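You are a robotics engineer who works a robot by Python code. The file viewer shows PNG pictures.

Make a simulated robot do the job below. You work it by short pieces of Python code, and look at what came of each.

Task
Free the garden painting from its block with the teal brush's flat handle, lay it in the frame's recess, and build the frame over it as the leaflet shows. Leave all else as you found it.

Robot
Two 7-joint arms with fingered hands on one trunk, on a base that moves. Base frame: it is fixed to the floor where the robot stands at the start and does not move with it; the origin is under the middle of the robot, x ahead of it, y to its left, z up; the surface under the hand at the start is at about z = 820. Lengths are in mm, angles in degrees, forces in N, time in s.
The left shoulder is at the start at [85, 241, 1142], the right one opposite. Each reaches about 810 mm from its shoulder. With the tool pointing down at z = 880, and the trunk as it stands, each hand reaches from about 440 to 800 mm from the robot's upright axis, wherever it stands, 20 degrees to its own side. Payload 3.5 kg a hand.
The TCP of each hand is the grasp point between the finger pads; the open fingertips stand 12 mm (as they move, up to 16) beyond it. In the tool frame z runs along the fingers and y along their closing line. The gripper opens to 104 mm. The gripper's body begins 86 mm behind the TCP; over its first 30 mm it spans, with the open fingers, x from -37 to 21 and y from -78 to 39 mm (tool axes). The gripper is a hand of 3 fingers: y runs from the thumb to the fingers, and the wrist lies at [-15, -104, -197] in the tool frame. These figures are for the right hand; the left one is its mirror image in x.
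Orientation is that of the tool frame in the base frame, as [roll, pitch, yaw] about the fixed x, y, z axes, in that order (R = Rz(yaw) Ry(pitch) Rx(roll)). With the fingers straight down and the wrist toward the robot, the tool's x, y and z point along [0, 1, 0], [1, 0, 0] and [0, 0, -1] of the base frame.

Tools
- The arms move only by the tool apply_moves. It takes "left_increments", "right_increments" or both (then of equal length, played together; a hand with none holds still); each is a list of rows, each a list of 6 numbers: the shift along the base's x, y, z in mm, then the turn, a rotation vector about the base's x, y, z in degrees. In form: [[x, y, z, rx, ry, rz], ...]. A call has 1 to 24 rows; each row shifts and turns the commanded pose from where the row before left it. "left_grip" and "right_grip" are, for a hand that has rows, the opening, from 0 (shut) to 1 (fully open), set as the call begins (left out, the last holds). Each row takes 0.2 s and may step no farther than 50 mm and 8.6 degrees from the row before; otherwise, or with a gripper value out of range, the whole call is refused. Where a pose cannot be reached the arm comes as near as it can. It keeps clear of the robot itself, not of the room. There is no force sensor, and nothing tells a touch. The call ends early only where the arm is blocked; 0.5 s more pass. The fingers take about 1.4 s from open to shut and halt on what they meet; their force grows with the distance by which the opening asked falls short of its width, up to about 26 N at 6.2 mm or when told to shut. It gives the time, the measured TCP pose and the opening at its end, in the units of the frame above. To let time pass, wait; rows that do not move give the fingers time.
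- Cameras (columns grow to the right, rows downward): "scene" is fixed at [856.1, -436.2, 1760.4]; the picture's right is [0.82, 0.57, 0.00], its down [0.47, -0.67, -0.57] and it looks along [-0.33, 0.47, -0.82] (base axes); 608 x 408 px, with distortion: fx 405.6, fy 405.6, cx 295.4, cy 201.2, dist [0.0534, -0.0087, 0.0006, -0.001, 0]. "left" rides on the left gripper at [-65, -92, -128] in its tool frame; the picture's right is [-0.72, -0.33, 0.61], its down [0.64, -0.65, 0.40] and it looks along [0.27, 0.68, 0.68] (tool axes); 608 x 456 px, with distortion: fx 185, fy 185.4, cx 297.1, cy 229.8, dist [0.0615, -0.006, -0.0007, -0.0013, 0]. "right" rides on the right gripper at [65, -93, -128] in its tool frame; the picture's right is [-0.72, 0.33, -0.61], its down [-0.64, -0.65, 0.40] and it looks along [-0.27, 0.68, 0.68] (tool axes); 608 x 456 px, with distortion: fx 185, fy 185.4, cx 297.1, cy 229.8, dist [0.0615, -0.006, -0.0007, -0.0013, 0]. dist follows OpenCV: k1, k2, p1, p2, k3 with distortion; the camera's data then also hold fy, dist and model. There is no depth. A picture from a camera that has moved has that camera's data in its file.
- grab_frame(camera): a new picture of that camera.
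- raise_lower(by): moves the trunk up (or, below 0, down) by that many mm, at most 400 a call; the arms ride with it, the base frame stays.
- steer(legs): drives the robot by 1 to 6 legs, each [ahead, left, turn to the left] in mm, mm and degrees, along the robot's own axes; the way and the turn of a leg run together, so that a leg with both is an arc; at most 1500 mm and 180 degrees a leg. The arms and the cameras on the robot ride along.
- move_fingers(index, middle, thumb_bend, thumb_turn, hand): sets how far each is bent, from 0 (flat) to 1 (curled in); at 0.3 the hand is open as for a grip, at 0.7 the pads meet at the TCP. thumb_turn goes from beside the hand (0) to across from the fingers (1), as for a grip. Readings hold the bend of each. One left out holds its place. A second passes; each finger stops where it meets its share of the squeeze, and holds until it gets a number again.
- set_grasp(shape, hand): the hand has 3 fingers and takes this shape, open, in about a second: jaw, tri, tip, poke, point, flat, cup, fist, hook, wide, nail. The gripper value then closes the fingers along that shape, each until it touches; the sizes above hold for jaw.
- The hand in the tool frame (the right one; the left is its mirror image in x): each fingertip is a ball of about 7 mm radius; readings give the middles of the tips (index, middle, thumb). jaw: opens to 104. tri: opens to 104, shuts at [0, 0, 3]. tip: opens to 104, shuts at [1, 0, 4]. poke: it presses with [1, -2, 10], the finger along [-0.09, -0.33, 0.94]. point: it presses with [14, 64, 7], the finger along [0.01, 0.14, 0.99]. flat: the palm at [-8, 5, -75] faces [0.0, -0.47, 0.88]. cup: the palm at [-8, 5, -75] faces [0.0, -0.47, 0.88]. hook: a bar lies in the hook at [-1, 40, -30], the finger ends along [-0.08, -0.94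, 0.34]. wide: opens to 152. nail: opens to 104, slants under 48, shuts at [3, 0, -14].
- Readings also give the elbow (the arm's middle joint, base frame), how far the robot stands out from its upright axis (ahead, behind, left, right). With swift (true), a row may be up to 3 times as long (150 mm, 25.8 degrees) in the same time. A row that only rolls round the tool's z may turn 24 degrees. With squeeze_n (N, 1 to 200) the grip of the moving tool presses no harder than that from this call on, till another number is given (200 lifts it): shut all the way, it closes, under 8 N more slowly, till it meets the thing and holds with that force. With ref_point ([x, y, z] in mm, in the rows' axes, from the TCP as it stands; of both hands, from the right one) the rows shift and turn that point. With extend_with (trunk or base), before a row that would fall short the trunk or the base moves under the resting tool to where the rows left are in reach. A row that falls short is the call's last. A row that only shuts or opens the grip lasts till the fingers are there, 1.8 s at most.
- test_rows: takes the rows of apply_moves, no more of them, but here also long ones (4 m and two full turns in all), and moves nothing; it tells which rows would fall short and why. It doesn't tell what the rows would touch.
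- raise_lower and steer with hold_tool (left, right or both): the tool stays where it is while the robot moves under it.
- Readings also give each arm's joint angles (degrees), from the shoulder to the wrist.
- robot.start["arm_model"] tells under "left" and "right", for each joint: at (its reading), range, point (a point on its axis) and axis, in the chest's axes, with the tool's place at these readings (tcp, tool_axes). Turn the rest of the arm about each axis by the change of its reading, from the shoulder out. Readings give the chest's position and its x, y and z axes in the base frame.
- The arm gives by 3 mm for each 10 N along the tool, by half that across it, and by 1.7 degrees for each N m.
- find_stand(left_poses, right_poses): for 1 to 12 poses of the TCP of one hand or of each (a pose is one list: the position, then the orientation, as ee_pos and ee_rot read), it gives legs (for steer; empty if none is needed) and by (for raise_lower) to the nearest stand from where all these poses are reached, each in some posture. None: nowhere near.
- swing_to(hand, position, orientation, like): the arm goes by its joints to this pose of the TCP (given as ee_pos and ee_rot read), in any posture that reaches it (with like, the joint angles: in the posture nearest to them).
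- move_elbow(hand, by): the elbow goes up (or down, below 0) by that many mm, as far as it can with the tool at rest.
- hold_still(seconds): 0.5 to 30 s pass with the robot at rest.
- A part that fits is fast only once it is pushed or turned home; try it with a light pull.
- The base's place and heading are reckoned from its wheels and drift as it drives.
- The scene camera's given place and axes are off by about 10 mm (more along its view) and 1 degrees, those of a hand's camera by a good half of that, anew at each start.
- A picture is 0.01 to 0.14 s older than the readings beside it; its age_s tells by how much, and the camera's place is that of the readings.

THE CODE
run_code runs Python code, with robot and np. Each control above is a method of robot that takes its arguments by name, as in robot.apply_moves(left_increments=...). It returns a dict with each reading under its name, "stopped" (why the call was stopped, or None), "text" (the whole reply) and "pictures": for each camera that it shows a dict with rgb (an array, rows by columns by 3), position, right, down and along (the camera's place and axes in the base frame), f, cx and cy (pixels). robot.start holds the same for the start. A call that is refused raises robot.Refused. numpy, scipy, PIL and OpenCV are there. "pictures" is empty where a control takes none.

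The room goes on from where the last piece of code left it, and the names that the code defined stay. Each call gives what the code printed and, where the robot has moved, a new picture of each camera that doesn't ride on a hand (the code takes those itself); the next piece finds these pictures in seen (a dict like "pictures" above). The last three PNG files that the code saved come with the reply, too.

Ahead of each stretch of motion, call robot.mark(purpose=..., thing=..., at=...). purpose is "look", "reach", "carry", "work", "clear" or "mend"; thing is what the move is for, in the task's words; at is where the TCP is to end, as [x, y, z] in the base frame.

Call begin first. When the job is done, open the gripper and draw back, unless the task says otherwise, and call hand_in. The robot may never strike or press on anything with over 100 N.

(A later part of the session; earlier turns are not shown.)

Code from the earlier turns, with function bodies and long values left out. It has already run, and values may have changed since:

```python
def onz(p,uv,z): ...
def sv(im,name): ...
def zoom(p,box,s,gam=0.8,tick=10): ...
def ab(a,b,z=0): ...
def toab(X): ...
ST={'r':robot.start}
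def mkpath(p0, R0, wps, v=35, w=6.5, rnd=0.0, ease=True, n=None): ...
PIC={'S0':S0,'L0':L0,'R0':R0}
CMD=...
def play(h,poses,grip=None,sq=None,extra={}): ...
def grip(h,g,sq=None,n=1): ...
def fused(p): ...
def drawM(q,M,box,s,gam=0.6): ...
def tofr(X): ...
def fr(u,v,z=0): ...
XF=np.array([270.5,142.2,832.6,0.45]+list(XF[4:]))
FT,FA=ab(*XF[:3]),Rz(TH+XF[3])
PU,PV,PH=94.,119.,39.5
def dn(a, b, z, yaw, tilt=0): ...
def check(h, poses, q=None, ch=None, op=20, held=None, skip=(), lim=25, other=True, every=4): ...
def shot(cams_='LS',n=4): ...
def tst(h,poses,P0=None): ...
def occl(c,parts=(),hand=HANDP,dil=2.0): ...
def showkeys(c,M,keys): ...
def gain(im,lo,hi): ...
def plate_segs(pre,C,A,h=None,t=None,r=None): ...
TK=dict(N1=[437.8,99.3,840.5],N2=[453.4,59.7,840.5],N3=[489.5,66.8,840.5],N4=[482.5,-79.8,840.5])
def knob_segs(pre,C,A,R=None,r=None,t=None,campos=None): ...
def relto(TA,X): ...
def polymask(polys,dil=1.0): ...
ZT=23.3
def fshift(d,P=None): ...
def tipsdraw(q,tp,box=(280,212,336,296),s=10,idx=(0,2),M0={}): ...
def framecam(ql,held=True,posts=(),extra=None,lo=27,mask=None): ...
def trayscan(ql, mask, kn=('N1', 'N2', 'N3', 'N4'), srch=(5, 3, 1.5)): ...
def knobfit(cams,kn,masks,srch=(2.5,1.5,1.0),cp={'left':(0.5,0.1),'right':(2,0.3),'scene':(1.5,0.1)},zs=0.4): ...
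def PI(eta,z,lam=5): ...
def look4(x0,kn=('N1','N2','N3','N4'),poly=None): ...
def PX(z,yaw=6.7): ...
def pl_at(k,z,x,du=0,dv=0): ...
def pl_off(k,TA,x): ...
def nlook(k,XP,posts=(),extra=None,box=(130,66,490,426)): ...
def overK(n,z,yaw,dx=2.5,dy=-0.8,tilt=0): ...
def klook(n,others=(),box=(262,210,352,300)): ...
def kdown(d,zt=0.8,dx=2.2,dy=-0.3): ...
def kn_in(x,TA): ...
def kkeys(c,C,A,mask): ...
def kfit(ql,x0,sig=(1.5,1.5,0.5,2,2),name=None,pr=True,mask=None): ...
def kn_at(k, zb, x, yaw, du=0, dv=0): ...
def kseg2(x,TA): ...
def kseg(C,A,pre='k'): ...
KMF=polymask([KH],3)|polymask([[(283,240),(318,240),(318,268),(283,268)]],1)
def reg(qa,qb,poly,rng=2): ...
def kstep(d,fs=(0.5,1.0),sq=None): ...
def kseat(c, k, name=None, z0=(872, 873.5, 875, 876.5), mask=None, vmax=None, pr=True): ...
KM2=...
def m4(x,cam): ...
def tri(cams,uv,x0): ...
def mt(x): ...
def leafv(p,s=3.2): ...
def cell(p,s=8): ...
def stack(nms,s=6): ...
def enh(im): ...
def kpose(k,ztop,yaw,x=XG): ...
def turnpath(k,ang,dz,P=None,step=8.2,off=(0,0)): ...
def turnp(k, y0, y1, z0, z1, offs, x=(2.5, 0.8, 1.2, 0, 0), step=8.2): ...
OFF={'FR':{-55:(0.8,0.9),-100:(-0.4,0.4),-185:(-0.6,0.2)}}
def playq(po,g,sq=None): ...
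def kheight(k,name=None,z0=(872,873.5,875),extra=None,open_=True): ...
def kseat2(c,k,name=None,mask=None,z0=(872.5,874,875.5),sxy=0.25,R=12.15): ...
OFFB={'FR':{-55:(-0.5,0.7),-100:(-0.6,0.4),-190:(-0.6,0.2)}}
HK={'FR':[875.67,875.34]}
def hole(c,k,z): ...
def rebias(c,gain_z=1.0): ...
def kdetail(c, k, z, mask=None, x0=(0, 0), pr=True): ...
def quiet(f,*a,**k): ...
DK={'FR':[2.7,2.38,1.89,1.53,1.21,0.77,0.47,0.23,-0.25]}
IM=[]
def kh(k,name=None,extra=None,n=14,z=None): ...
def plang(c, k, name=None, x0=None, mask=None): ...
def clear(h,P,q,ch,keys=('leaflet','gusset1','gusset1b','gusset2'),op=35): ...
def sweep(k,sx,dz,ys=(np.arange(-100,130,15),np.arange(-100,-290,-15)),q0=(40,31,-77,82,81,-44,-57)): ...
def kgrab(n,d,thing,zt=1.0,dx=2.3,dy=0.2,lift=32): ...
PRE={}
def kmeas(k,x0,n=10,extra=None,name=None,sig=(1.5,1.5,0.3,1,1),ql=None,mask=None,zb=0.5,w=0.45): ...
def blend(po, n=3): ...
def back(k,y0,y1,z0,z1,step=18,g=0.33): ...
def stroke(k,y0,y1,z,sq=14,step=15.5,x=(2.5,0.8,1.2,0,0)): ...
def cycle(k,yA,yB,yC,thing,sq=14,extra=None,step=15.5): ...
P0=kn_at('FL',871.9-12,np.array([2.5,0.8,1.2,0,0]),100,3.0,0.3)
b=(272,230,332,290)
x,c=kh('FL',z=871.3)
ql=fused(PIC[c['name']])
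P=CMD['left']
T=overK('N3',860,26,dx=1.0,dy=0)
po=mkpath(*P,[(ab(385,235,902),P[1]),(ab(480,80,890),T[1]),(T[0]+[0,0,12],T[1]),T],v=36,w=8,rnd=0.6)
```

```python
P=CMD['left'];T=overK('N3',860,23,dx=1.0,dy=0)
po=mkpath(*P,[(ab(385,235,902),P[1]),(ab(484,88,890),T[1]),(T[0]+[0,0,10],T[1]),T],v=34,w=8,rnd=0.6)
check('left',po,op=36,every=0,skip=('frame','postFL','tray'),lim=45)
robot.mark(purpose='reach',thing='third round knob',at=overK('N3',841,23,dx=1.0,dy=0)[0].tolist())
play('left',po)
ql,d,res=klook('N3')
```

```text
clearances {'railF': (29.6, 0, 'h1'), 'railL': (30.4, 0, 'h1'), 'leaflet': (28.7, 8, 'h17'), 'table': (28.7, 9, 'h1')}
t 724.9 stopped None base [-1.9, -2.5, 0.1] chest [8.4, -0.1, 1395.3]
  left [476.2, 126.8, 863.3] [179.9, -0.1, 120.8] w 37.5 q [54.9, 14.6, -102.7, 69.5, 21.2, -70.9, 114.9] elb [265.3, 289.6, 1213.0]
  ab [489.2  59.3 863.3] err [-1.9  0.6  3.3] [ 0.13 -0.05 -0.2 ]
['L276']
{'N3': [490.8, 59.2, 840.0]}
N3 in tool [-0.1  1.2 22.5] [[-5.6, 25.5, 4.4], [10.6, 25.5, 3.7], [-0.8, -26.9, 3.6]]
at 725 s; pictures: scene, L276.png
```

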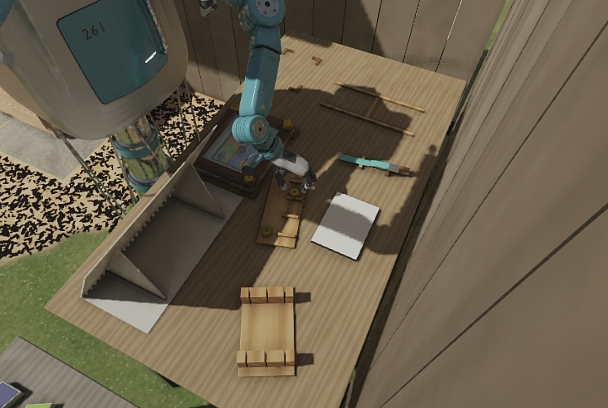

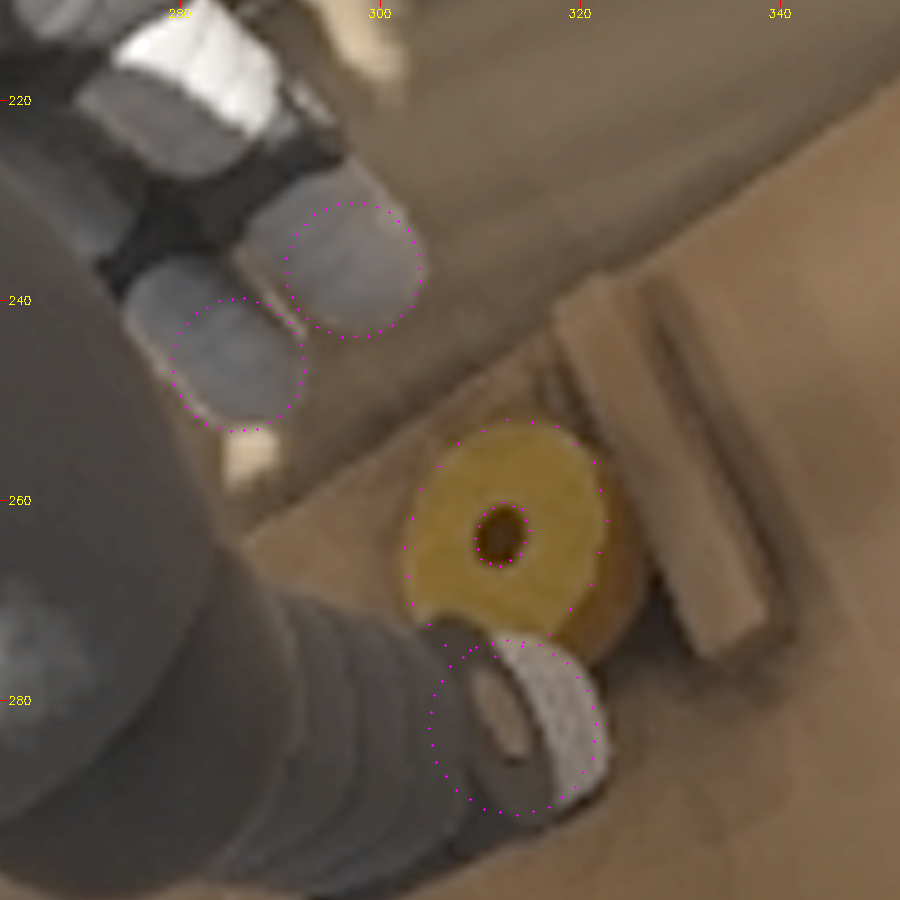

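```python
for z in (833,835): print(z,[np.round(relto(ql['TA'],p),1).tolist() for p in onz(ql,[(317.5,241),(332,276)],z)])
TK['N3']=list(res['N3']);print(robot.test_rows(left_increments=[[0,0,0,0,0,0]])['text'],np.round(CMD['left'][0]+np.array(ST['r']['left_fingertips'])@CMD['left'][1].T,1))
def kfit2(ql,z,name=None,starts=((2.7,1.3),(0.5,1),(5,-1),(2.5,-1.5),(0,-1))):
    for s in starts: kfit(ql,[s[0],s[1],z,0,0],sig=(2,2,0.3,1,1))
kdown(d,zt=1.4,dx=0.8,dy=0.5)
ql,=shot('L',6);zz=relto(ql['TA'],ab(*TK['N3'][:2],840.0));print('top in tool',np.round(zz,1))
sv(tipsdraw(ql,ST['r']['left_fingertips'],(262,215,342,295),10,idx=(0,1,2),M0={k:v for k,v in knob_segs('N3',ab(*TK['N3']),np.eye(3)).items() if k[2]!='b'}),'c175.png')
```

```text
833 [[-14.9, 24.4, 29.5], [-9.9, -19.0, 29.5]]
835 [[-15.5, 22.8, 27.5], [-10.5, -20.0, 27.5]]
every row is in reach
left fingertips at the last pose, as now bent (base frame): [[501.0, 134.0, 856.0], [492.0, 149.0, 856.0], [452.0, 112.0, 857.0]] [[502.9 134.8 855.6]
 [494.5 148.7 856.3]
 [455.5 111.9 856.4]]
t 726.1 stopped None base [-1.9, -2.5, 0.1] chest [8.0, -0.3, 1395.4]
  left [476.8, 125.6, 840.3] [179.9, 0.0, 120.8] w 37.7 q [53.4, 12.0, -104.4, 63.2, 20.8, -66.8, 115.9] elb [262.5, 273.1, 1205.0]
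  ab [489.6  58.  840.3] err [-2.5 -0.1  1.4] [ 0.04 -0.09 -0.2 ]
['L277']
top in tool [0.4 1.5 0.1]
at 726 s; pictures: scene, c175.png
```

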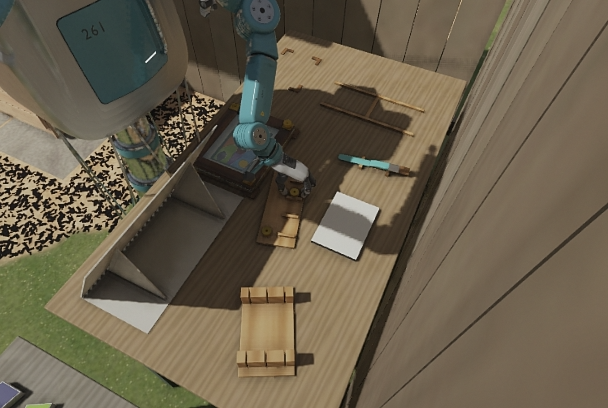

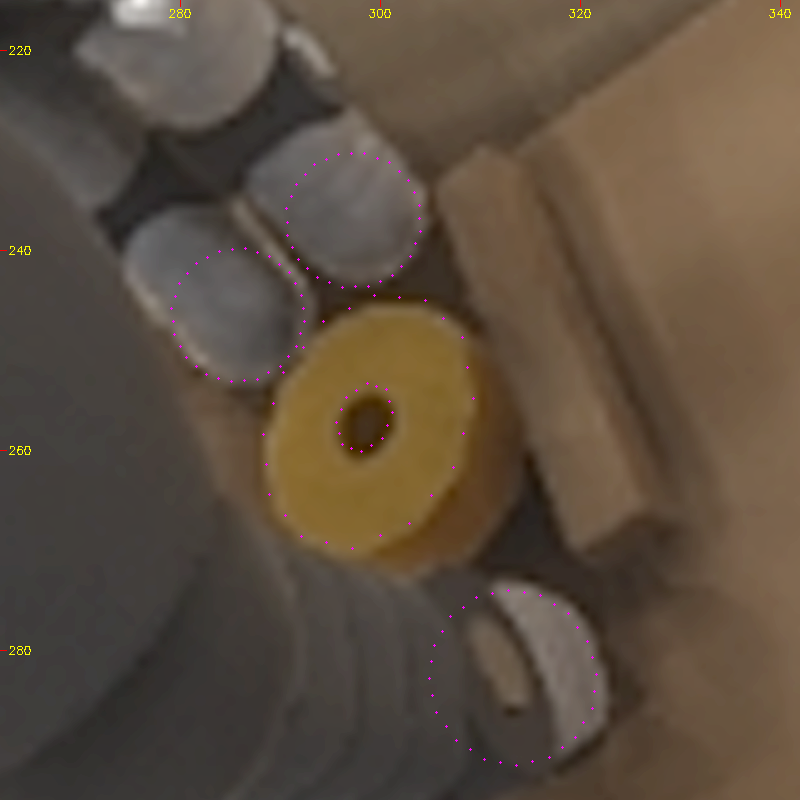

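```python
play('left',[fshift([0,0,1.8])])
ql,=shot('L',8);zz=relto(ql['TA'],ab(*TK['N3'][:2],840.0));print('top in tool',np.round(zz,1));PRE['N3']=ql
grip('left',0,14)
robot.mark(purpose='carry',thing='third round knob',at=fshift([0,0,32])[0].tolist())
P=CMD['left'];play('left',[fshift([0,0,z*32],P) for z in (0.12,0.4,0.75,1.0)])
ql,=shot('L',10);kfit2(ql,1.3);XK=kfit(ql,[1,1,1.3,0,0],sig=(1.5,1.5,0.3,1,1),name='c176.png');print(ST['r']['left_fingertips'])
b=(262,216,342,296);sv(np.hstack([gain(zoom(q_,b,8,0.6,10),20,200) for q_ in (PRE['N3'],ql)]),'c177.png')
```

```text
t 726.7 stopped None base [-1.9, -2.5, 0.1] chest [8.5, -0.1, 1395.3]
  left [478.4, 128.8, 841.6] [179.9, -0.1, 120.8] w 37.7 q [53.5, 12.2, -104.3, 63.4, 20.9, -66.9, 115.7] elb [262.9, 279.1, 1202.5]
  ab [491.7  61.  841.6] err [-0.5  2.9  0.9] [ 0.13 -0.05 -0.2 ]
['L278']
top in tool [-0.4 -0.9  1.5]
t 728.1 stopped None base [-1.9, -2.5, 0.1] chest [8.5, -0.2, 1395.3]
  left [478.3, 128.8, 841.4] [179.9, -0.1, 120.8] w 18.6 q [53.5, 12.2, -104.3, 63.4, 20.8, -66.9, 115.8] elb [262.9, 279.1, 1202.5]
  ab [491.6  61.  841.4] err [-0.6  2.9  0.7] [ 0.13 -0.05 -0.2 ]
  tips [[-5.5, 15.8, 4.2], [11.0, 14.6, 4.3], [-0.3, -17.5, 2.9]] bend [0.64, 0.65, 0.62, 1.0]
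t 729.4 stopped None base [-1.9, -2.5, 0.1] chest [8.5, -0.2, 1395.3]
  left [476.0, 126.6, 870.9] [179.9, 0.0, 120.8] w 17.8 q [56.1, 15.9, -102.7, 72.6, 21.7, -72.5, 115.0] elb [268.4, 297.5, 1218.8]
  ab [489.   59.1 870.9] err [-3.1  1.  -1.8] [ 0.04 -0.09 -0.2 ]
['L279']
knob in hand [ 1.08  1.92  1.31  0.07 -0.08] 34
knob in hand [ 1.05  1.87  1.3   0.15 -0.21] 36
knob in hand [ 5.4  -2.81  1.33 -0.01  0.12] 28
knob in hand [ 1.28  1.54  1.29  0.38 -0.2 ] 33
knob in hand [ 1.03  1.79  1.28  0.46 -0.27] 41
knob in hand [ 1.05  1.86  1.3   0.18 -0.32] 36
[[-6.1, 15.6, 3.5], [12.4, 13.5, 4.0], [-0.3, -17.5, 2.9]]
at 729 s; pictures: scene, c176.png, c177.png
```

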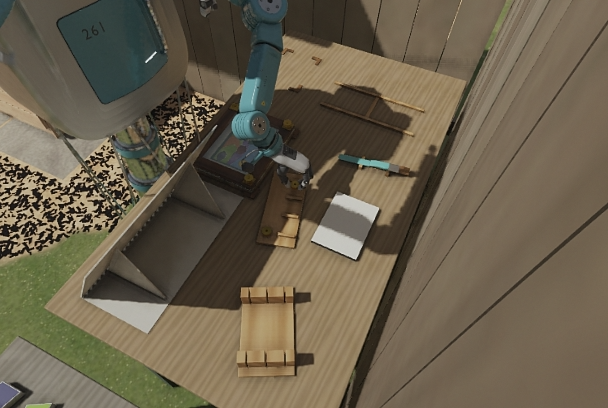

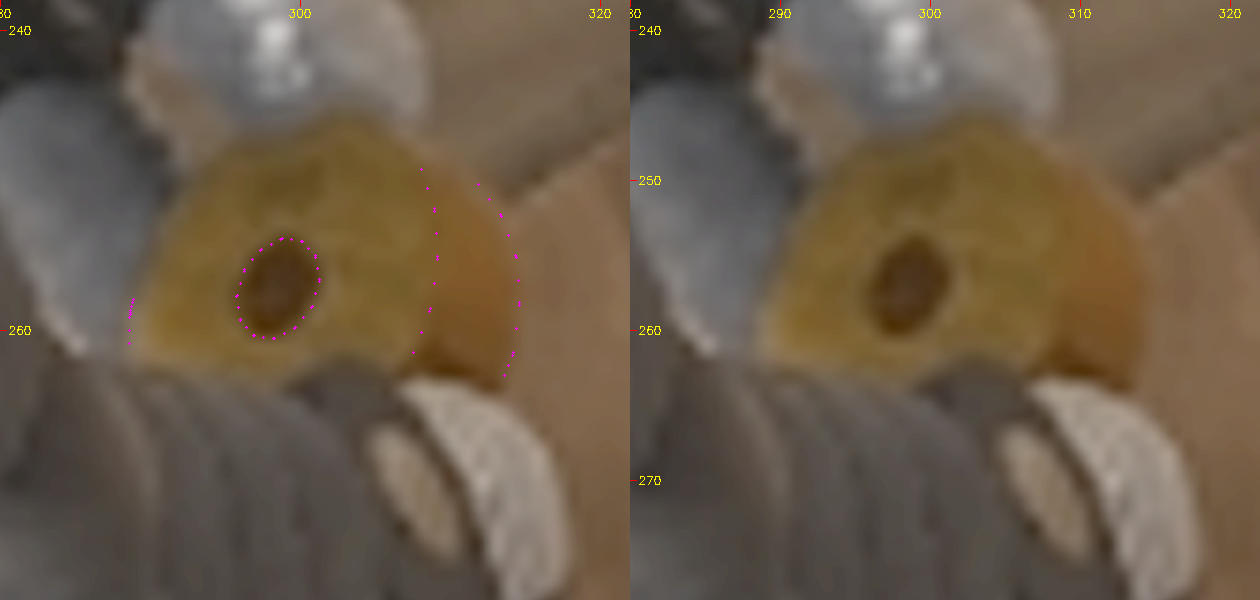

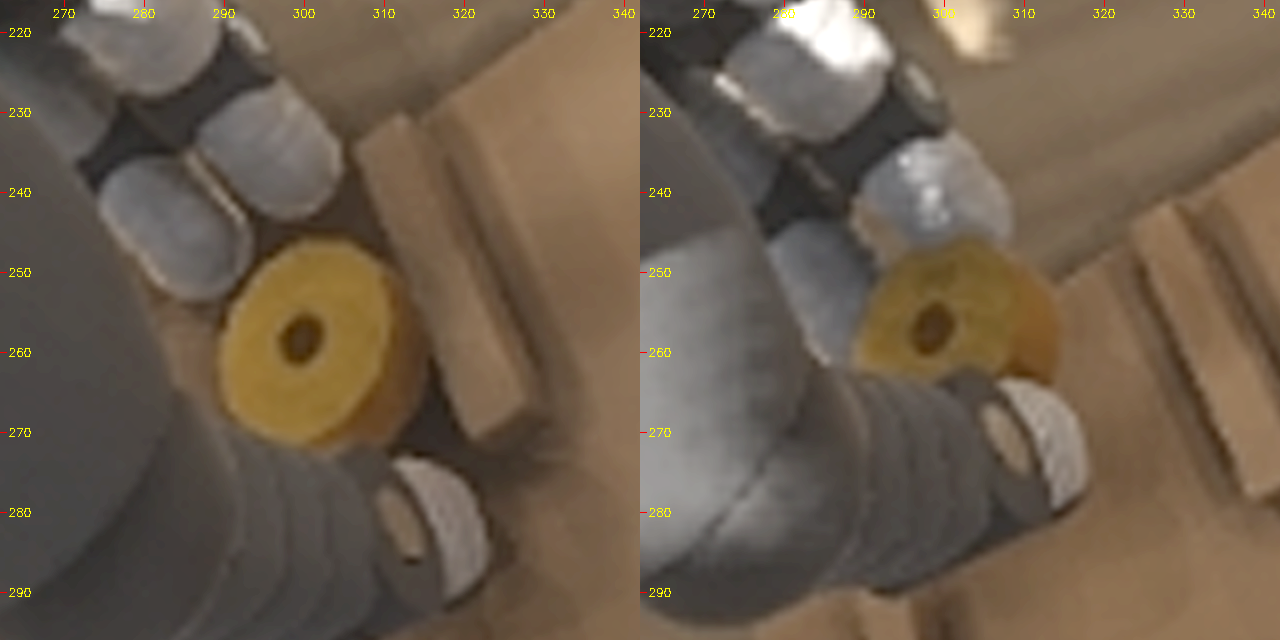

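```python
P=CMD['left'];T=kn_at('NL',879,XK,0);R0=P[1]
po=mkpath(*P,[(ab(478,100,899),R0),(ab(380,195,905),dn(0,0,0,15,0)[1]),(ab(205,250,902),T[1]),T],v=32,w=8,rnd=1.0)
print([np.round(toab(p[0])).astype(int).tolist() for p in po]);q=check('left',po,op=18,every=4,skip=('frame','postNL','tray'),lim=45);print(tst('left',po))
OFF['NL']={20:(0,0),-300:(0,0)};OFFB['NL']=OFF['NL']
for yB in (-240,-270):
    pf=turnp('NL',0,yB,874,874,OFF['NL'],step=34);pb=turnp('NL',yB,5,874,874,OFF['NL'],step=34)
    print(yB,tst('left',[po[4],po[8],po[-1]]+pf+pb))
q=check('left',turnp('NL',0,-270,874,874,OFF['NL'],step=15),q=q,op=35,every=2,skip=('frame','postNL','railN','railL','table'),lim=60)
```

```text
[[488, 69, 880], [480, 89, 891], [465, 112, 899], [444, 133, 901], [423, 153, 902], [401, 174, 904], [378, 191, 904], [352, 204, 904], [323, 213, 904], [295, 222, 904], [266, 231, 903], [238, 240, 903], [210, 248, 900], [186, 256, 896], [174, 259, 892]]
   0 [488  69 880] [ 53  19 -97  76  19 -74 112] 0.0
   4 [423 153 902] [ 35  40 -78 104   4 -80 101] 0.0
   8 [323 213 904] [  6  53 -61 122 -11 -74  92] 0.0
   12 [210 248 900] [ -8  65 -71 129 -31 -68 104] 0.0
   14 [174 259 892] [-13  66 -73 128 -39 -68 109] 0.0
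  clearances {'leaflet': (30.1, 0, 'h17'), 'railF': (36.5, 7, 'h1'), 'postFL': (40.3, 8, 'h1'), 'railL': (24.6, 14, 'h1'), 'railN': (24.4, 14, 'h1')}
every row is in reach
-240 every row is in reach
-270 every row is in reach
   0 [175 258 875] [ -9  66 -77 123 -41 -62 109] 0.0
   2 [174 259 875] [ -3  74 -80 121 -49 -38  99] 0.0
   4 [173 260 875] [  1  77 -78 117 -48 -13  80] 0.001
   6 [173 261 875] [  51   74 -126  112  -40    3   61] 0.0
   8 [174 262 875] [  67   65 -139  109  -61   19   68] 0.0
   10 [175 263 875] [  66   59 -133  107  -77   38   66] 0.0
   12 [176 263 875] [  62   53 -125  107  -91   56   60] 0.0
   14 [177 262 875] [  57   48 -119  110 -105   73   51] 0.0
   16 [178 261 875] [  51   43 -117  113 -121   88   39] 0.0
   18 [178 260 875] [  51   38 -125  117 -136   96   28] 0.0
   19 [178 260 875] [  51   37 -127  118 -139   97   26] 0.0
  clearances {}
at 729 s; pictures: scene
```

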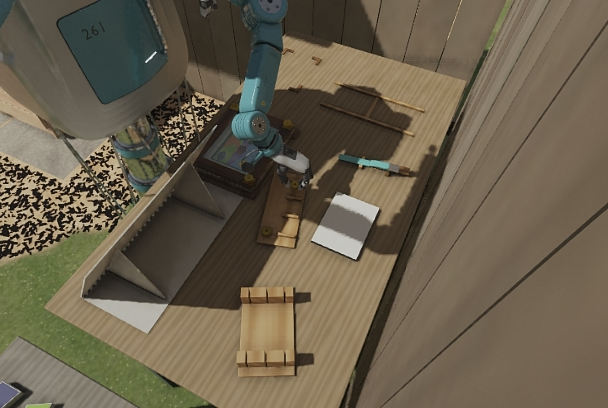

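```python
robot.mark(purpose='carry',thing='third round knob',at=kn_at('NL',863.7,XK,0)[0].tolist())
play('left',po)
XK,e,c=kmeas('NL',XK,name='c178.png')
sv(drawM(c,showkeys(c,c['M'],c['K']),(0,0,608,456),2,0.6),'c179.png')
```

```text
t 732.9 stopped None base [-1.9, -2.5, 0.1] chest [8.8, -0.5, 1394.1]
  left [131.4, 279.9, 890.3] [179.6, -0.2, 98.5] w 17.6 q [30.4, 62.8, -124.6, 127.5, -36.7, -80.9, 126.3] elb [90.1, 497.6, 1249.2]
  ab [169.1 258.9 890.3] err [-4.6 -0.5 -2. ] [-0.11 -0.22  0.05]
['L280']
knob in hand [ 1.04  1.41  1.32  0.3  -0.38] 34
hand [-99.  116.7 891.8] - cmd [-3.2 -1.2 -0.5] - reading [ 0.9 -0.6  0.8]
NL knob bottom - post top [-3.44 -1.22  5.72] tilt [-0.2  0.2] top z 890.3 w 17.6
at 733 s; pictures: scene, c178.png, c179.png
```

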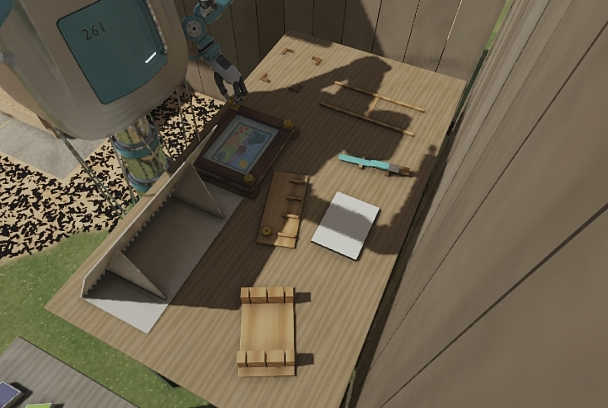

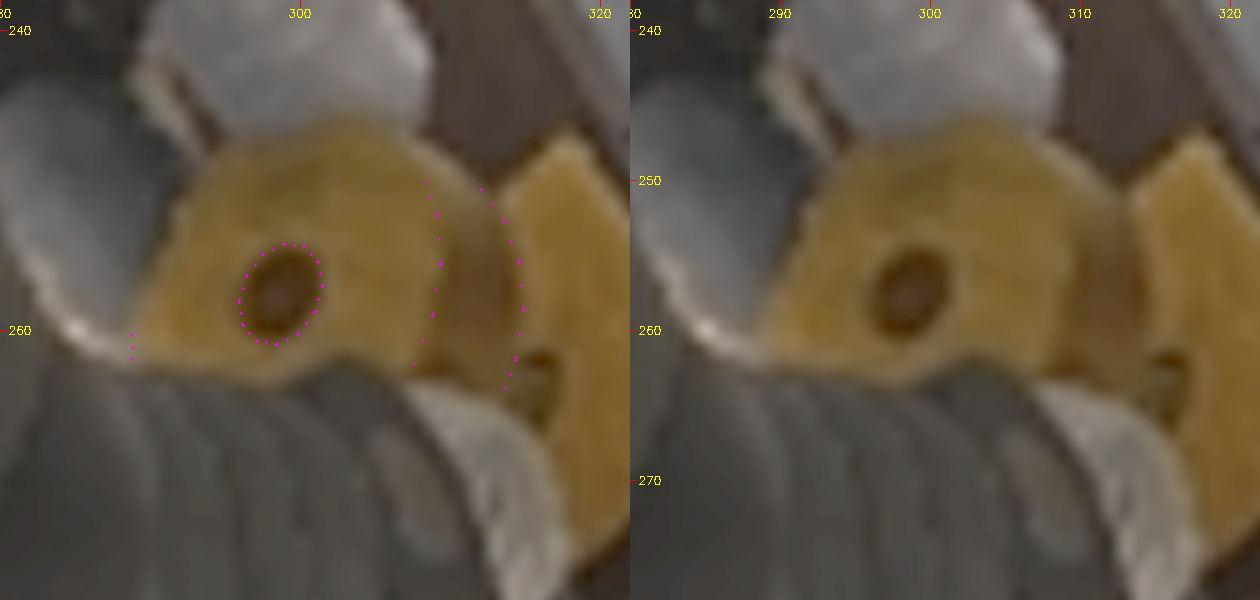

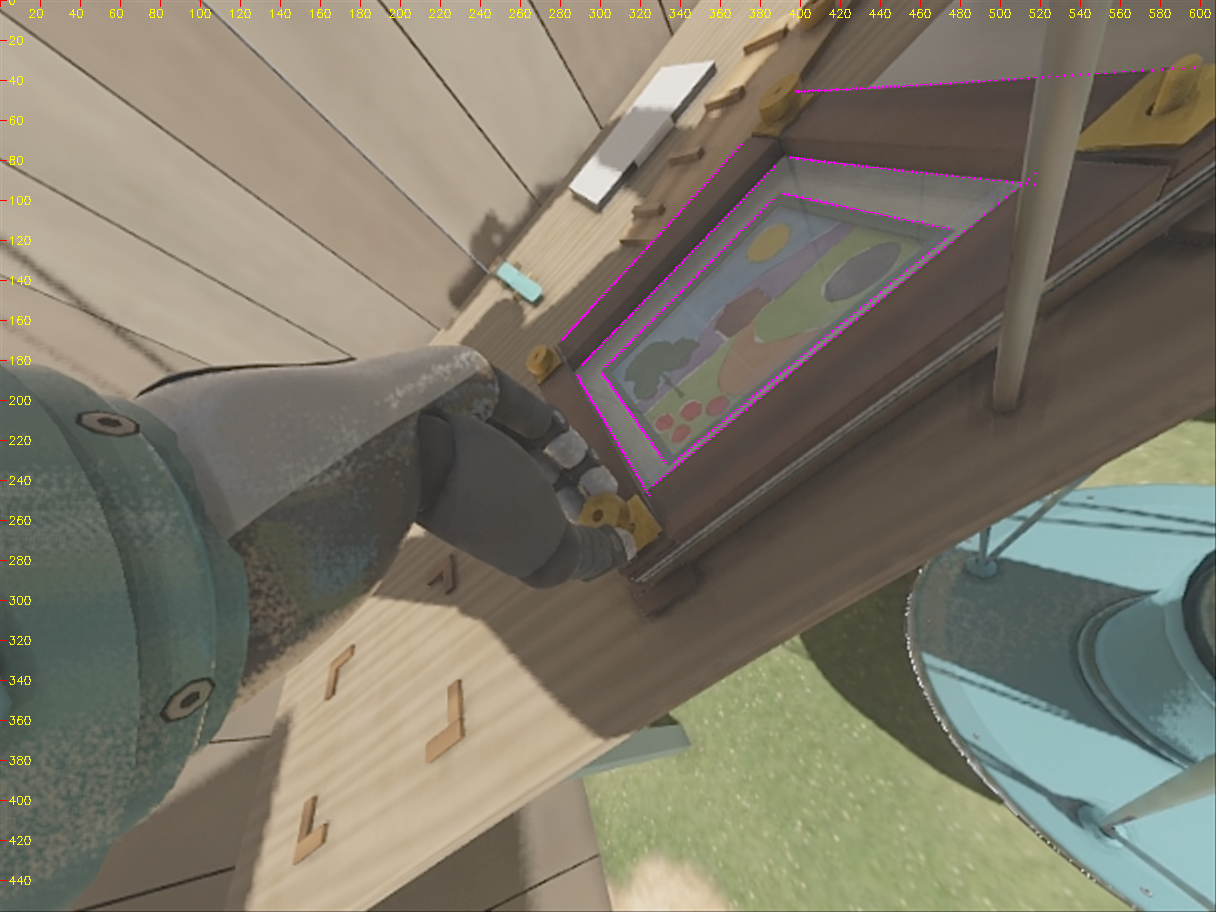

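```python
kstep([-e[0],-e[1],-(e[2]-2.5)],fs=(0.35,0.7,1.0))
ST1=polymask([[(515,0),(560,0),(517,210),(492,210)]],2)
XK,e,c=kmeas('NL',XK,extra=ST1)
b=(296,226,366,296);sv(np.hstack([gain(drawM(c,{**showkeys(c,c['M'],c['K']),**{q:v for q,v in plate_segs('p',fr(-PU,PV,ZT+1.6),FA).items() if q[1]!='B'}},b,9,0.6),20,200),gain(zoom(c,b,9,0.6),20,200)]),'c180.png')
```

```text
t 733.8 stopped None base [-1.9, -2.5, 0.1] chest [8.8, -0.5, 1394.1]
  left [137.0, 282.0, 888.7] [179.6, -0.2, 98.5] w 17.6 q [31.0, 63.3, -124.2, 127.1, -36.2, -79.8, 126.2] elb [91.3, 500.0, 1249.0]
  ab [174.9 260.2 888.7] err [-2.2 -0.4 -0.4] [-0.11 -0.22  0.05]
['L281']
knob in hand [ 1.05  1.4   1.33  0.43 -0.42] 34
hand [-94.  118.7 890.3] - cmd [-1.5 -0.5  1.2] - reading [0.4 0.1 0.8]
NL knob bottom - post top [1.56 0.76 4.27] tilt [-0.1  0.2] top z 888.9 w 17.6
at 734 s; pictures: scene, c180.png
```

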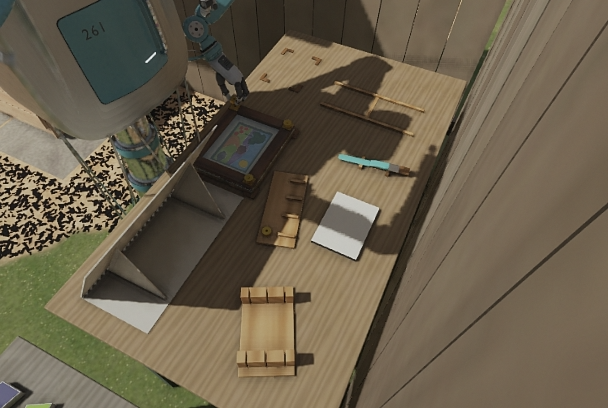

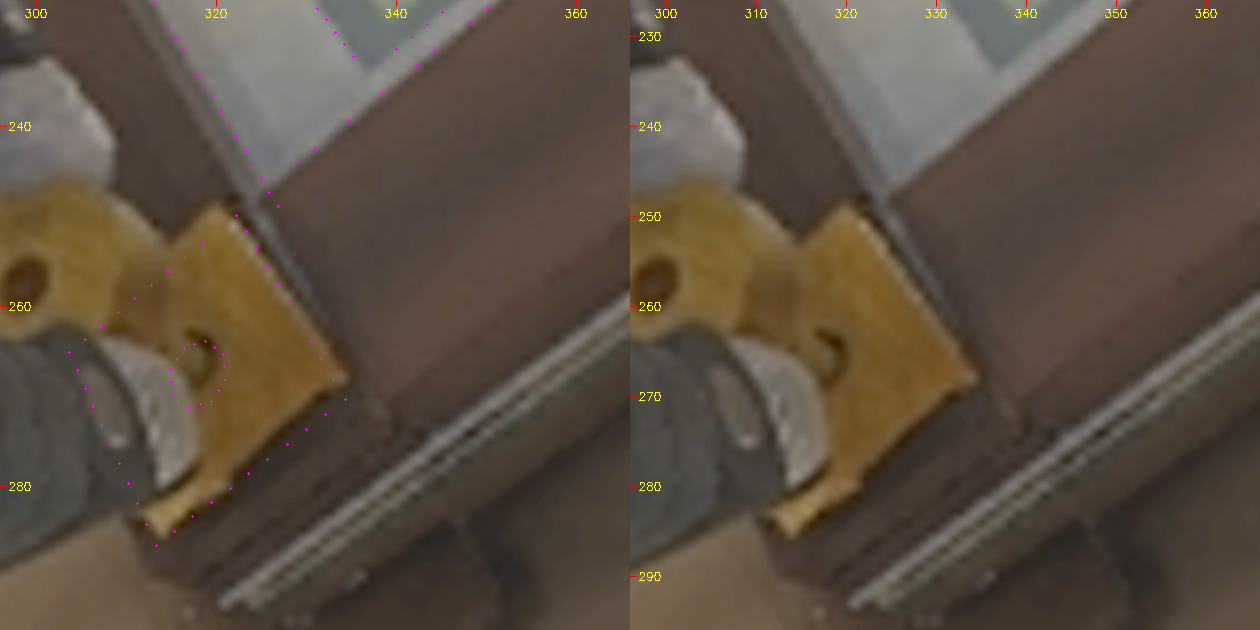

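```python
kstep([-1.3,-0.6,-2.8],fs=(0.5,1.0))
XK,e,c=kmeas('NL',XK,extra=ST1)
```

```text
t 734.6 stopped None base [-1.9, -2.5, 0.1] chest [8.8, -0.5, 1394.1]
  left [135.7, 282.5, 886.2] [179.6, -0.2, 98.5] w 17.1 q [30.4, 62.6, -124.1, 126.2, -36.3, -79.9, 126.7] elb [92.1, 495.7, 1245.1]
  ab [173.7 260.9 886.2] err [-2.2  0.8 -0.1] [-0.11 -0.22  0.05]
['L282']
knob in hand [ 1.81  1.66  1.34  0.72 -0.55] 34
hand [-96.  118.  886.5] - cmd [-2.2 -0.6  0.3] - reading [ 0.1 -0.9  0. ]
NL knob bottom - post top [-0.48  0.62  0.83] tilt [0.3 0.4] top z 885.4 w 17.1
at 735 s; pictures: scene
```

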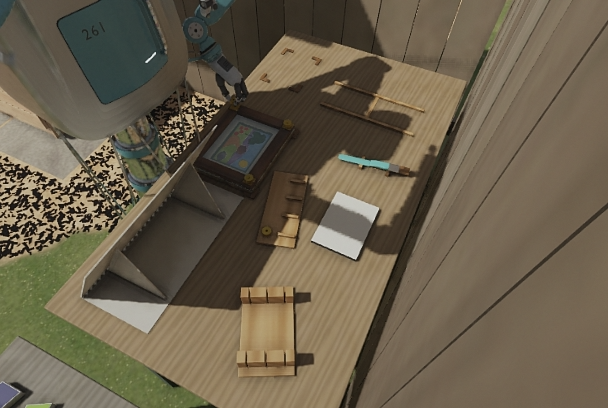

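```python
kstep([0.4,-0.3,-4.5],fs=(0.3,0.65,1.0))
XK2,e,c=kmeas('NL',XK,extra=ST1,name='c181.png',sig=(1.5,1.5,1.0,2,2))
```

```text
t 735.5 stopped None base [-1.9, -2.5, 0.1] chest [8.8, -0.5, 1394.1]
  left [136.0, 282.3, 882.7] [179.6, -0.2, 98.5] w 14.9 q [30.2, 62.2, -123.9, 125.3, -36.2, -79.5, 127.0] elb [92.7, 496.3, 1245.7]
  ab [174.  260.6 882.7] err [-2.3  0.9  0.9] [-0.11 -0.22  0.05]
['L283']
knob in hand [ 1.86  2.14  1.56  1.89 -1.15] 33
hand [-95.2 118.3 882.5] - cmd [-1.9  0.   0.7] - reading [-0.1 -0.5 -0.7]
NL knob bottom - post top [ 0.23  0.63 -3.13] tilt [1.5 1. ] top z 881.5 w 14.9
at 736 s; pictures: scene, c181.png
```

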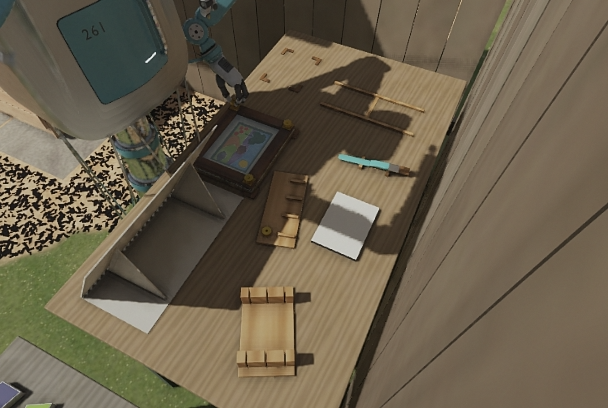

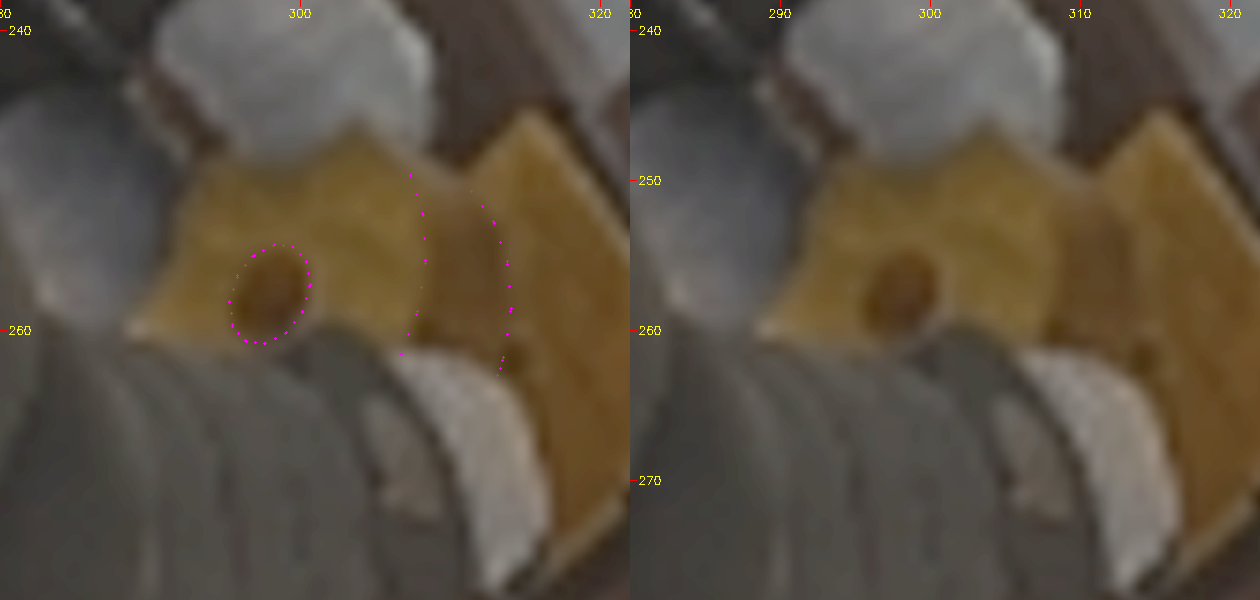

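```python
kstep([0,-0.3,-7.3],fs=(0.25,0.5,0.75,1.0))
XK3,e,c=kmeas('NL',XK2,extra=ST1,name='c182.png',sig=(1.5,1.5,1.0,2,2),mask=KM2);print(ST['r']['left_fingertips'])
x=kseat(c,'NL',mask=KM2,z0=(874.5,875.7,877))
```

```text
t 736.7 stopped None base [-1.9, -2.5, 0.1] chest [8.7, -0.7, 1394.1]
  left [136.6, 281.4, 876.0] [179.6, -0.2, 98.5] w 14.9 q [29.7, 61.3, -123.5, 123.7, -36.2, -79.1, 127.6] elb [92.5, 494.2, 1240.1]
  ab [174.4 259.7 876. ] err [-1.8  0.2  1.5] [-0.11 -0.22  0.05]
['L284']
knob in hand [ 2.02  1.77  1.68  1.89 -1.23] 36
hand [-94.9 117.5 876.1] - cmd [-1.6 -0.5  1.6] - reading [ 0.  -0.6  0.2]
NL knob bottom - post top [  0.49   0.23 -10.05] tilt [1.4 1. ] top z 874.5 w 14.9
[[-5.7, 13.1, 3.2], [11.6, 12.1, 3.7], [-0.8, -14.1, 2.0]]
seat fits [[-0.1, 0.2, 875.0], [-0.1, 0.2, 875.1], [0.0, -0.0, 875.6]] in hand [1.7 0.8 1. ]
at 737 s; pictures: scene, c182.png
```

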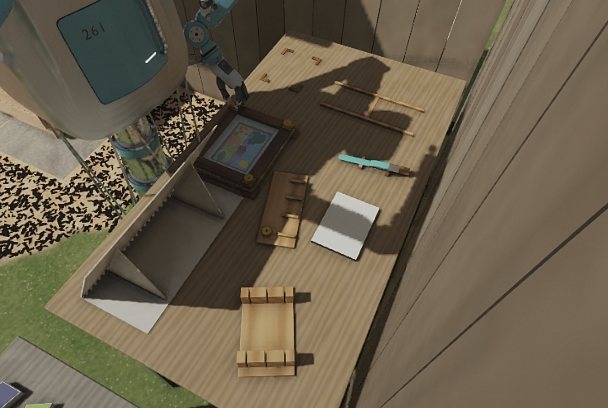

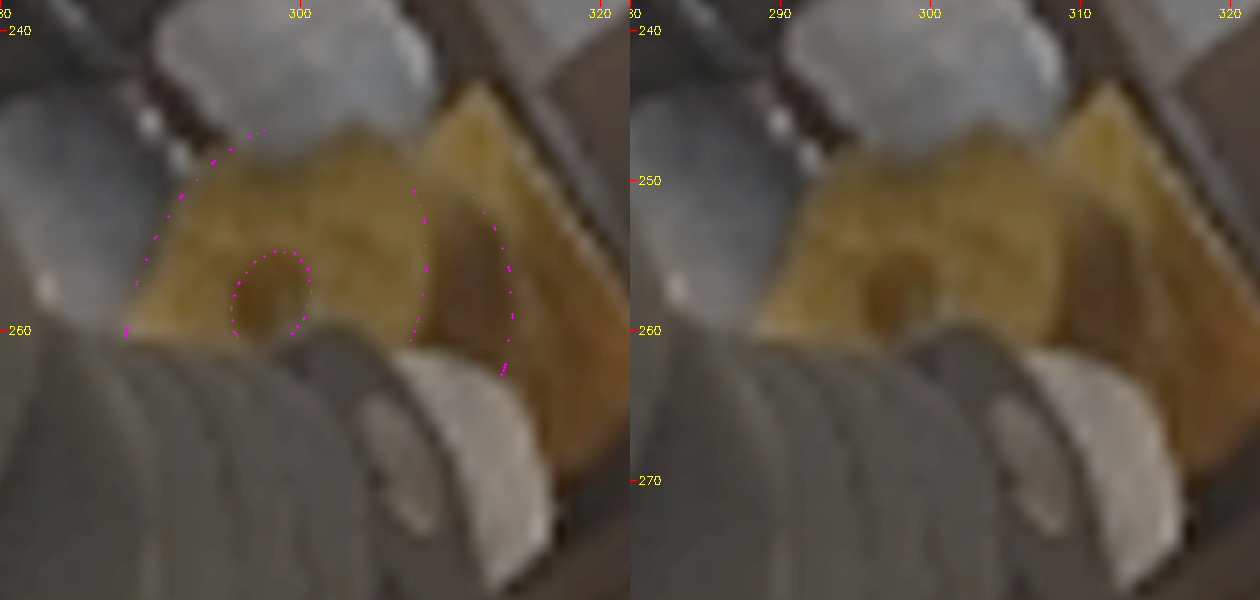

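```python
XT=np.r_[1.9,1.2,1.1,0,0];Ck,_=kn_in(XT,CMD['left']);u0=tofr(Ck)-[-PU,PV,0];print(np.round(u0[:2],1),round(Ck[2],1))
OFF['NL']={20:(1.7,0.3),-300:(1.7,0.0)};OFFB['NL']=OFF['NL']
po=turnp('NL',0,-265,Ck[2]-0.6,Ck[2]-1.2,{0:tuple(u0[:2]),-40:(1.7,0.3),-265:(1.7,0.0)},x=XT,step=12.5);print(len(po),tst('left',po))
robot.mark(purpose='work',thing='third round knob',at=po[-1][0].tolist())
playq(po,0,14);print(ST['r']['left_fingertips'],[l for l in ST['r']['text'].split('\n') if 'allow' in l])
if not ST['r']['stopped']:
    pb=turnp('NL',-265,10,873,873,OFF['NL'],step=18);t=tst('left',pb);print(t)
    if t.startswith('every'):
        robot.mark(purpose='work',thing='third round knob',at=kpose('NL',874,10)[0].tolist());back('NL',-265,10,872.6,873.2)
        DK['NL']=[2.4];HK['NL']=[875.4];x,c=kh('NL','c183.png',extra=ST1);rebias(c,0.7);sv(IM[-1],'c184.png');print([l for l in ST['r']['text'].split('\n') if 'allow' in l])
```

```text
[1.9 0.9] 873.4
23 every row is in reach
t 742.1 stopped None base [-1.9, -2.5, 0.1] chest [9.8, -0.2, 1395.6]
  left [141.0, 282.6, 875.0] [179.6, 0.3, -167.0] w 15.0 q [51.0, 37.4, -126.1, 117.4, -136.4, 96.5, 28.3] elb [213.0, 406.4, 1215.8]
  ab [179.  260.2 875. ] err [-0.3  0.8  1.7] [ 0.43 -0.26 -0.45]
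[[-5.9, 12.3, 2.7], [11.6, 12.1, 3.7], [-0.5, -14.6, 1.5]] ["left joints allow a turn about the tool's z of: [40.0, -360.0]"]
every row is in reach
t 746.6 stopped None base [-1.9, -2.5, 0.1] chest [9.4, -0.1, 1396.0]
  left [134.1, 278.7, 874.9] [-179.8, 0.2, 108.2] w 34.3 q [16.3, 61.2, -107.2, 124.0, -33.3, -81.8, 127.4] elb [64.6, 489.9, 1230.9]
  ab [171.6 257.3 874.9] err [-5.4 -0.8  0.5] [-0.23  0.16 -0.25]
['L285']
hand [-97.3 116.5 875.5] - cmd [-4.7 -0.2  1.1] - reading [ 1.  -0.1 -0.1]
L285 top [874.77 874.79 874.81] x [  0.03  -0.09 874.79  12.27   3.25] in hand [1.8 3.7 0.7]
L285 depth 1.95 [ 0.12 -0.07  2.1   0.53] phase 7.8 amp 0.05 R 12.44
["left joints allow a turn about the tool's z of: [320.0, -80.0]"]
at 747 s; pictures: scene, c183.png, c184.png
```

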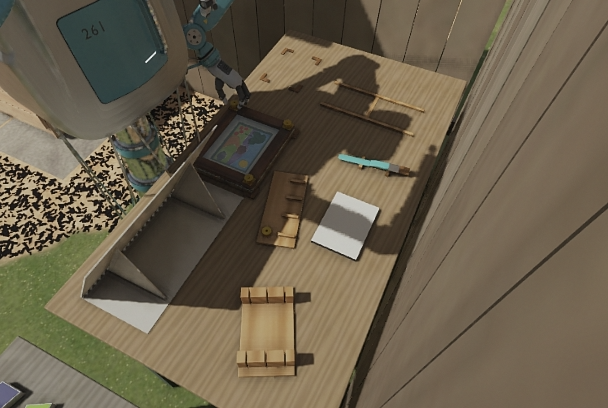

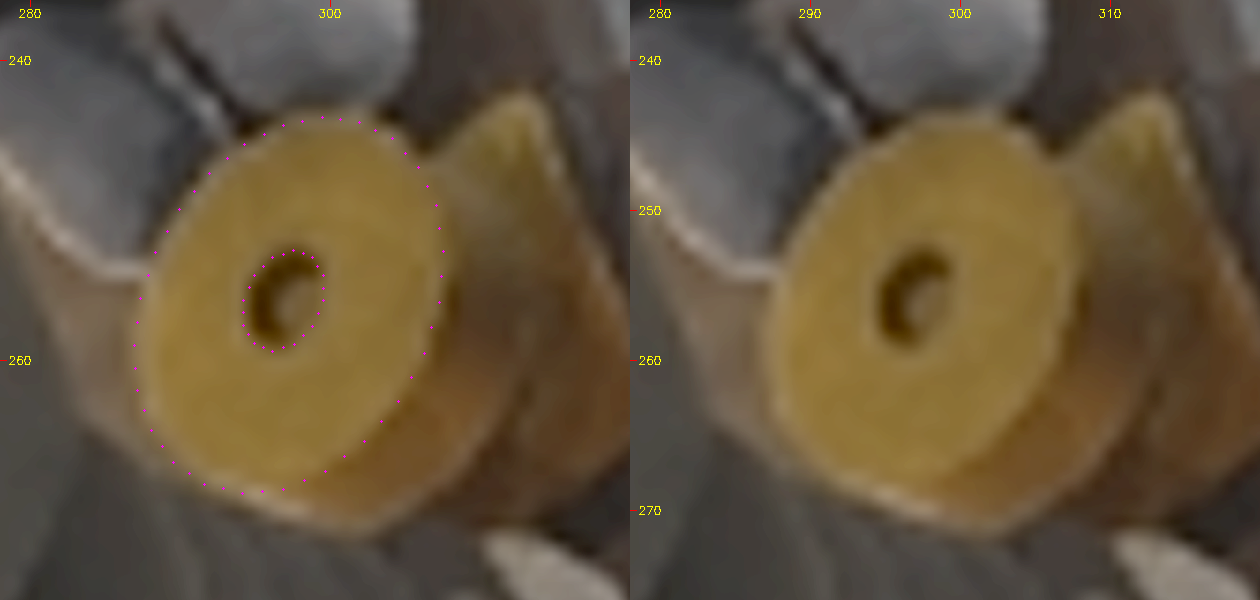

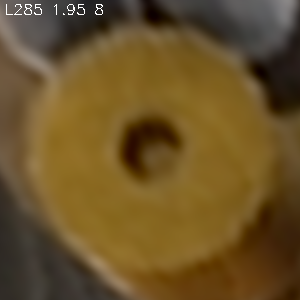

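```python
OFF['NL']={10:(3.2,0.3),-60:(2.4,0.3),-300:(1.7,0.0)};OFFB['NL']={10:(3.9,0.3),-60:(2.8,0.3),-300:(1.7,0.0)};ZMIN=872.2
for i in range(4):
    x,c=cycle('NL',10,-265,10,'third round knob',sq=15,extra=ST1,step=13.5);rebias(c,0.8)
    if abs(x[0])>1 or abs(x[1])>1 or DK['NL'][-2]-DK['NL'][-1]<0.25: break
print(DK['NL']);sv(np.hstack(IM[-5:]),'c185.png');plang(c,'NL','c186.png',x0=(-3,0,3))
```

```text
t 752.6 stopped None base [-1.9, -2.5, 0.1] chest [9.7, -0.2, 1395.8]
  left [141.1, 282.9, 874.0] [-179.9, 0.4, -167.0] w 17.7 q [55.7, 34.7, -132.0, 117.6, -133.6, 92.5, 31.7] elb [225.4, 394.2, 1228.5]
  ab [179.1 260.5 874. ] err [-0.8  0.6 -0.4] [-0.06 -0.41 -0.45]
   tips [[-6.2, 14.1, 2.7], [11.4, 14.7, 4.0], [0.3, -16.3, 3.4]]
t 756.8 stopped None base [-1.9, -2.5, 0.1] chest [9.5, -0.0, 1396.0]
  left [138.0, 279.7, 875.8] [-179.9, 0.2, 108.5] w 34.9 q [17.4, 61.0, -107.7, 124.1, -32.4, -81.9, 127.5] elb [68.3, 492.2, 1230.6]
  ab [175.6 257.8 875.8] err [-3.5 -0.4  1.4] [-0.21  0.06  0.05]
['L286']
hand [-93.4 116.2 876.3] - cmd [-2.9 -0.5  1.9] - reading [-0.2 -0.4  0.1]
L286 top [873.98 873.99 874.01] x [  0.09  -0.15 873.99  12.26   3.25] in hand [ 2.8 -0.1  2.3]
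L286 depth 1.35 [ 0.06 -0.15  2.11  0.51] phase 12.5 amp 0.18 R 12.38
   aim resynced by 0.9
t 762.4 stopped None base [-1.9, -2.5, 0.1] chest [9.5, 0.2, 1395.1]
  left [141.4, 283.1, 875.1] [179.6, 0.0, -166.7] w 15.2 q [55.9, 34.9, -131.7, 117.3, -132.9, 92.5, 31.4] elb [227.5, 397.2, 1227.3]
  ab [179.4 260.7 875.1] err [-0.5  0.7  1.3] [ 0.4   0.04 -0.15]
   tips [[-6.9, 12.4, 2.7], [11.1, 13.8, 3.4], [0.4, -16.2, 2.3]]
t 766.9 stopped None base [-1.9, -2.5, 0.1] chest [9.5, -0.0, 1395.1]
  left [137.0, 281.1, 875.7] [-179.7, -0.1, 108.6] w 35.9 q [19.4, 60.7, -110.1, 124.1, -31.9, -82.6, 128.4] elb [71.7, 491.5, 1227.6]
  ab [174.8 259.3 875.7] err [-4.3  1.1  1.9] [0.04 0.31 0.15]
['L287']
hand [-94.3 117.3 875.1] - cmd [-3.8  0.6  1.3] - reading [-0.2 -0.6  0.3]
L287 top [873.26 873.27 873.29] x [  0.1   -0.14 873.27  12.21   3.25] in hand [1.5 0.6 1.9]
L287 depth 0.5 [-0.05 -0.    2.07  0.51] phase 17.5 amp 0.13 R 12.27
t 772.8 stopped None base [-1.9, -2.5, 0.1] chest [9.8, -0.0, 1395.4]
  left [138.6, 282.6, 875.0] [179.9, 0.1, -166.6] w 16.8 q [54.2, 35.8, -129.9, 117.5, -134.0, 93.8, 30.6] elb [221.2, 397.6, 1224.3]
  ab [176.6 260.6 875. ] err [-3.4  0.6  1.6] [ 0.11 -0.09 -0.05]
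   tips [[-6.7, 13.8, 4.5], [12.2, 13.6, 4.4], [0.4, -15.7, 2.0]]
t 777.2 stopped None base [-1.9, -2.5, 0.1] chest [10.3, 0.0, 1396.6]
  left [138.4, 279.3, 873.6] [-179.9, 0.2, 108.8] w 33.4 q [15.2, 60.9, -105.0, 123.6, -32.6, -81.5, 126.7] elb [63.1, 490.6, 1225.9]
  ab [175.9 257.3 873.6] err [-3.2 -0.9  0.2] [-0.22  0.06  0.35]
['L288']
hand [-93.2 115.4 874.3] - cmd [-2.8 -1.3  0.9] - reading [-0.4 -0.6  0.4]
L288 top [872.59 872.59 872.55] x [  0.07  -0.12 872.59  12.25   3.25] in hand [ 3.6 -0.1  1.7]
L288 depth -0.19 [-0.14 -0.03  2.02  0.55] phase 25.4 amp 0.2 R 12.34
t 783.0 stopped None base [-1.9, -2.5, 0.1] chest [10.7, 0.3, 1396.4]
  left [140.3, 283.1, 873.7] [179.6, 0.0, -166.4] w 15.9 q [54.7, 35.4, -130.3, 117.0, -133.4, 93.2, 30.7] elb [224.3, 399.7, 1228.6]
  ab [178.3 260.8 873.7] err [-1.6  0.9  0.3] [0.4  0.04 0.15]
   tips [[-6.8, 11.9, 4.3], [12.2, 14.5, 4.6], [1.0, -17.0, 1.9]]
t 787.4 stopped None base [-1.9, -2.5, 0.1] chest [9.5, 0.6, 1394.4]
  left [137.7, 279.9, 874.8] [-179.9, -0.2, 108.7] w 33.2 q [18.3, 60.7, -108.6, 124.3, -31.8, -82.8, 127.5] elb [70.1, 489.8, 1227.4]
  ab [175.3 258.  874.8] err [-3.8 -0.2  1.4] [0.18 0.14 0.25]
['L289']
hand [-93.3 116.3 875.7] - cmd [-2.9 -0.4  2.3] - reading [ 0.5 -0.6 -0.4]
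L289 top [872.06 872.06 872.06] x [  0.05  -0.08 872.06  12.22   3.25] in hand [ 2.7 -0.1  3.6]
L289 depth -0.59 [-0.12  0.23  2.02  0.5 ] phase 18.0 amp 0.12 R 12.24
   aim resynced by 1.3
[2.4, 1.95, 1.35, 0.5, -0.19, -0.59]
plate [4.2 4.9 5. ] [ 0.6 -0.7  4.9]
at 787 s; pictures: scene, c185.png, c186.png
```

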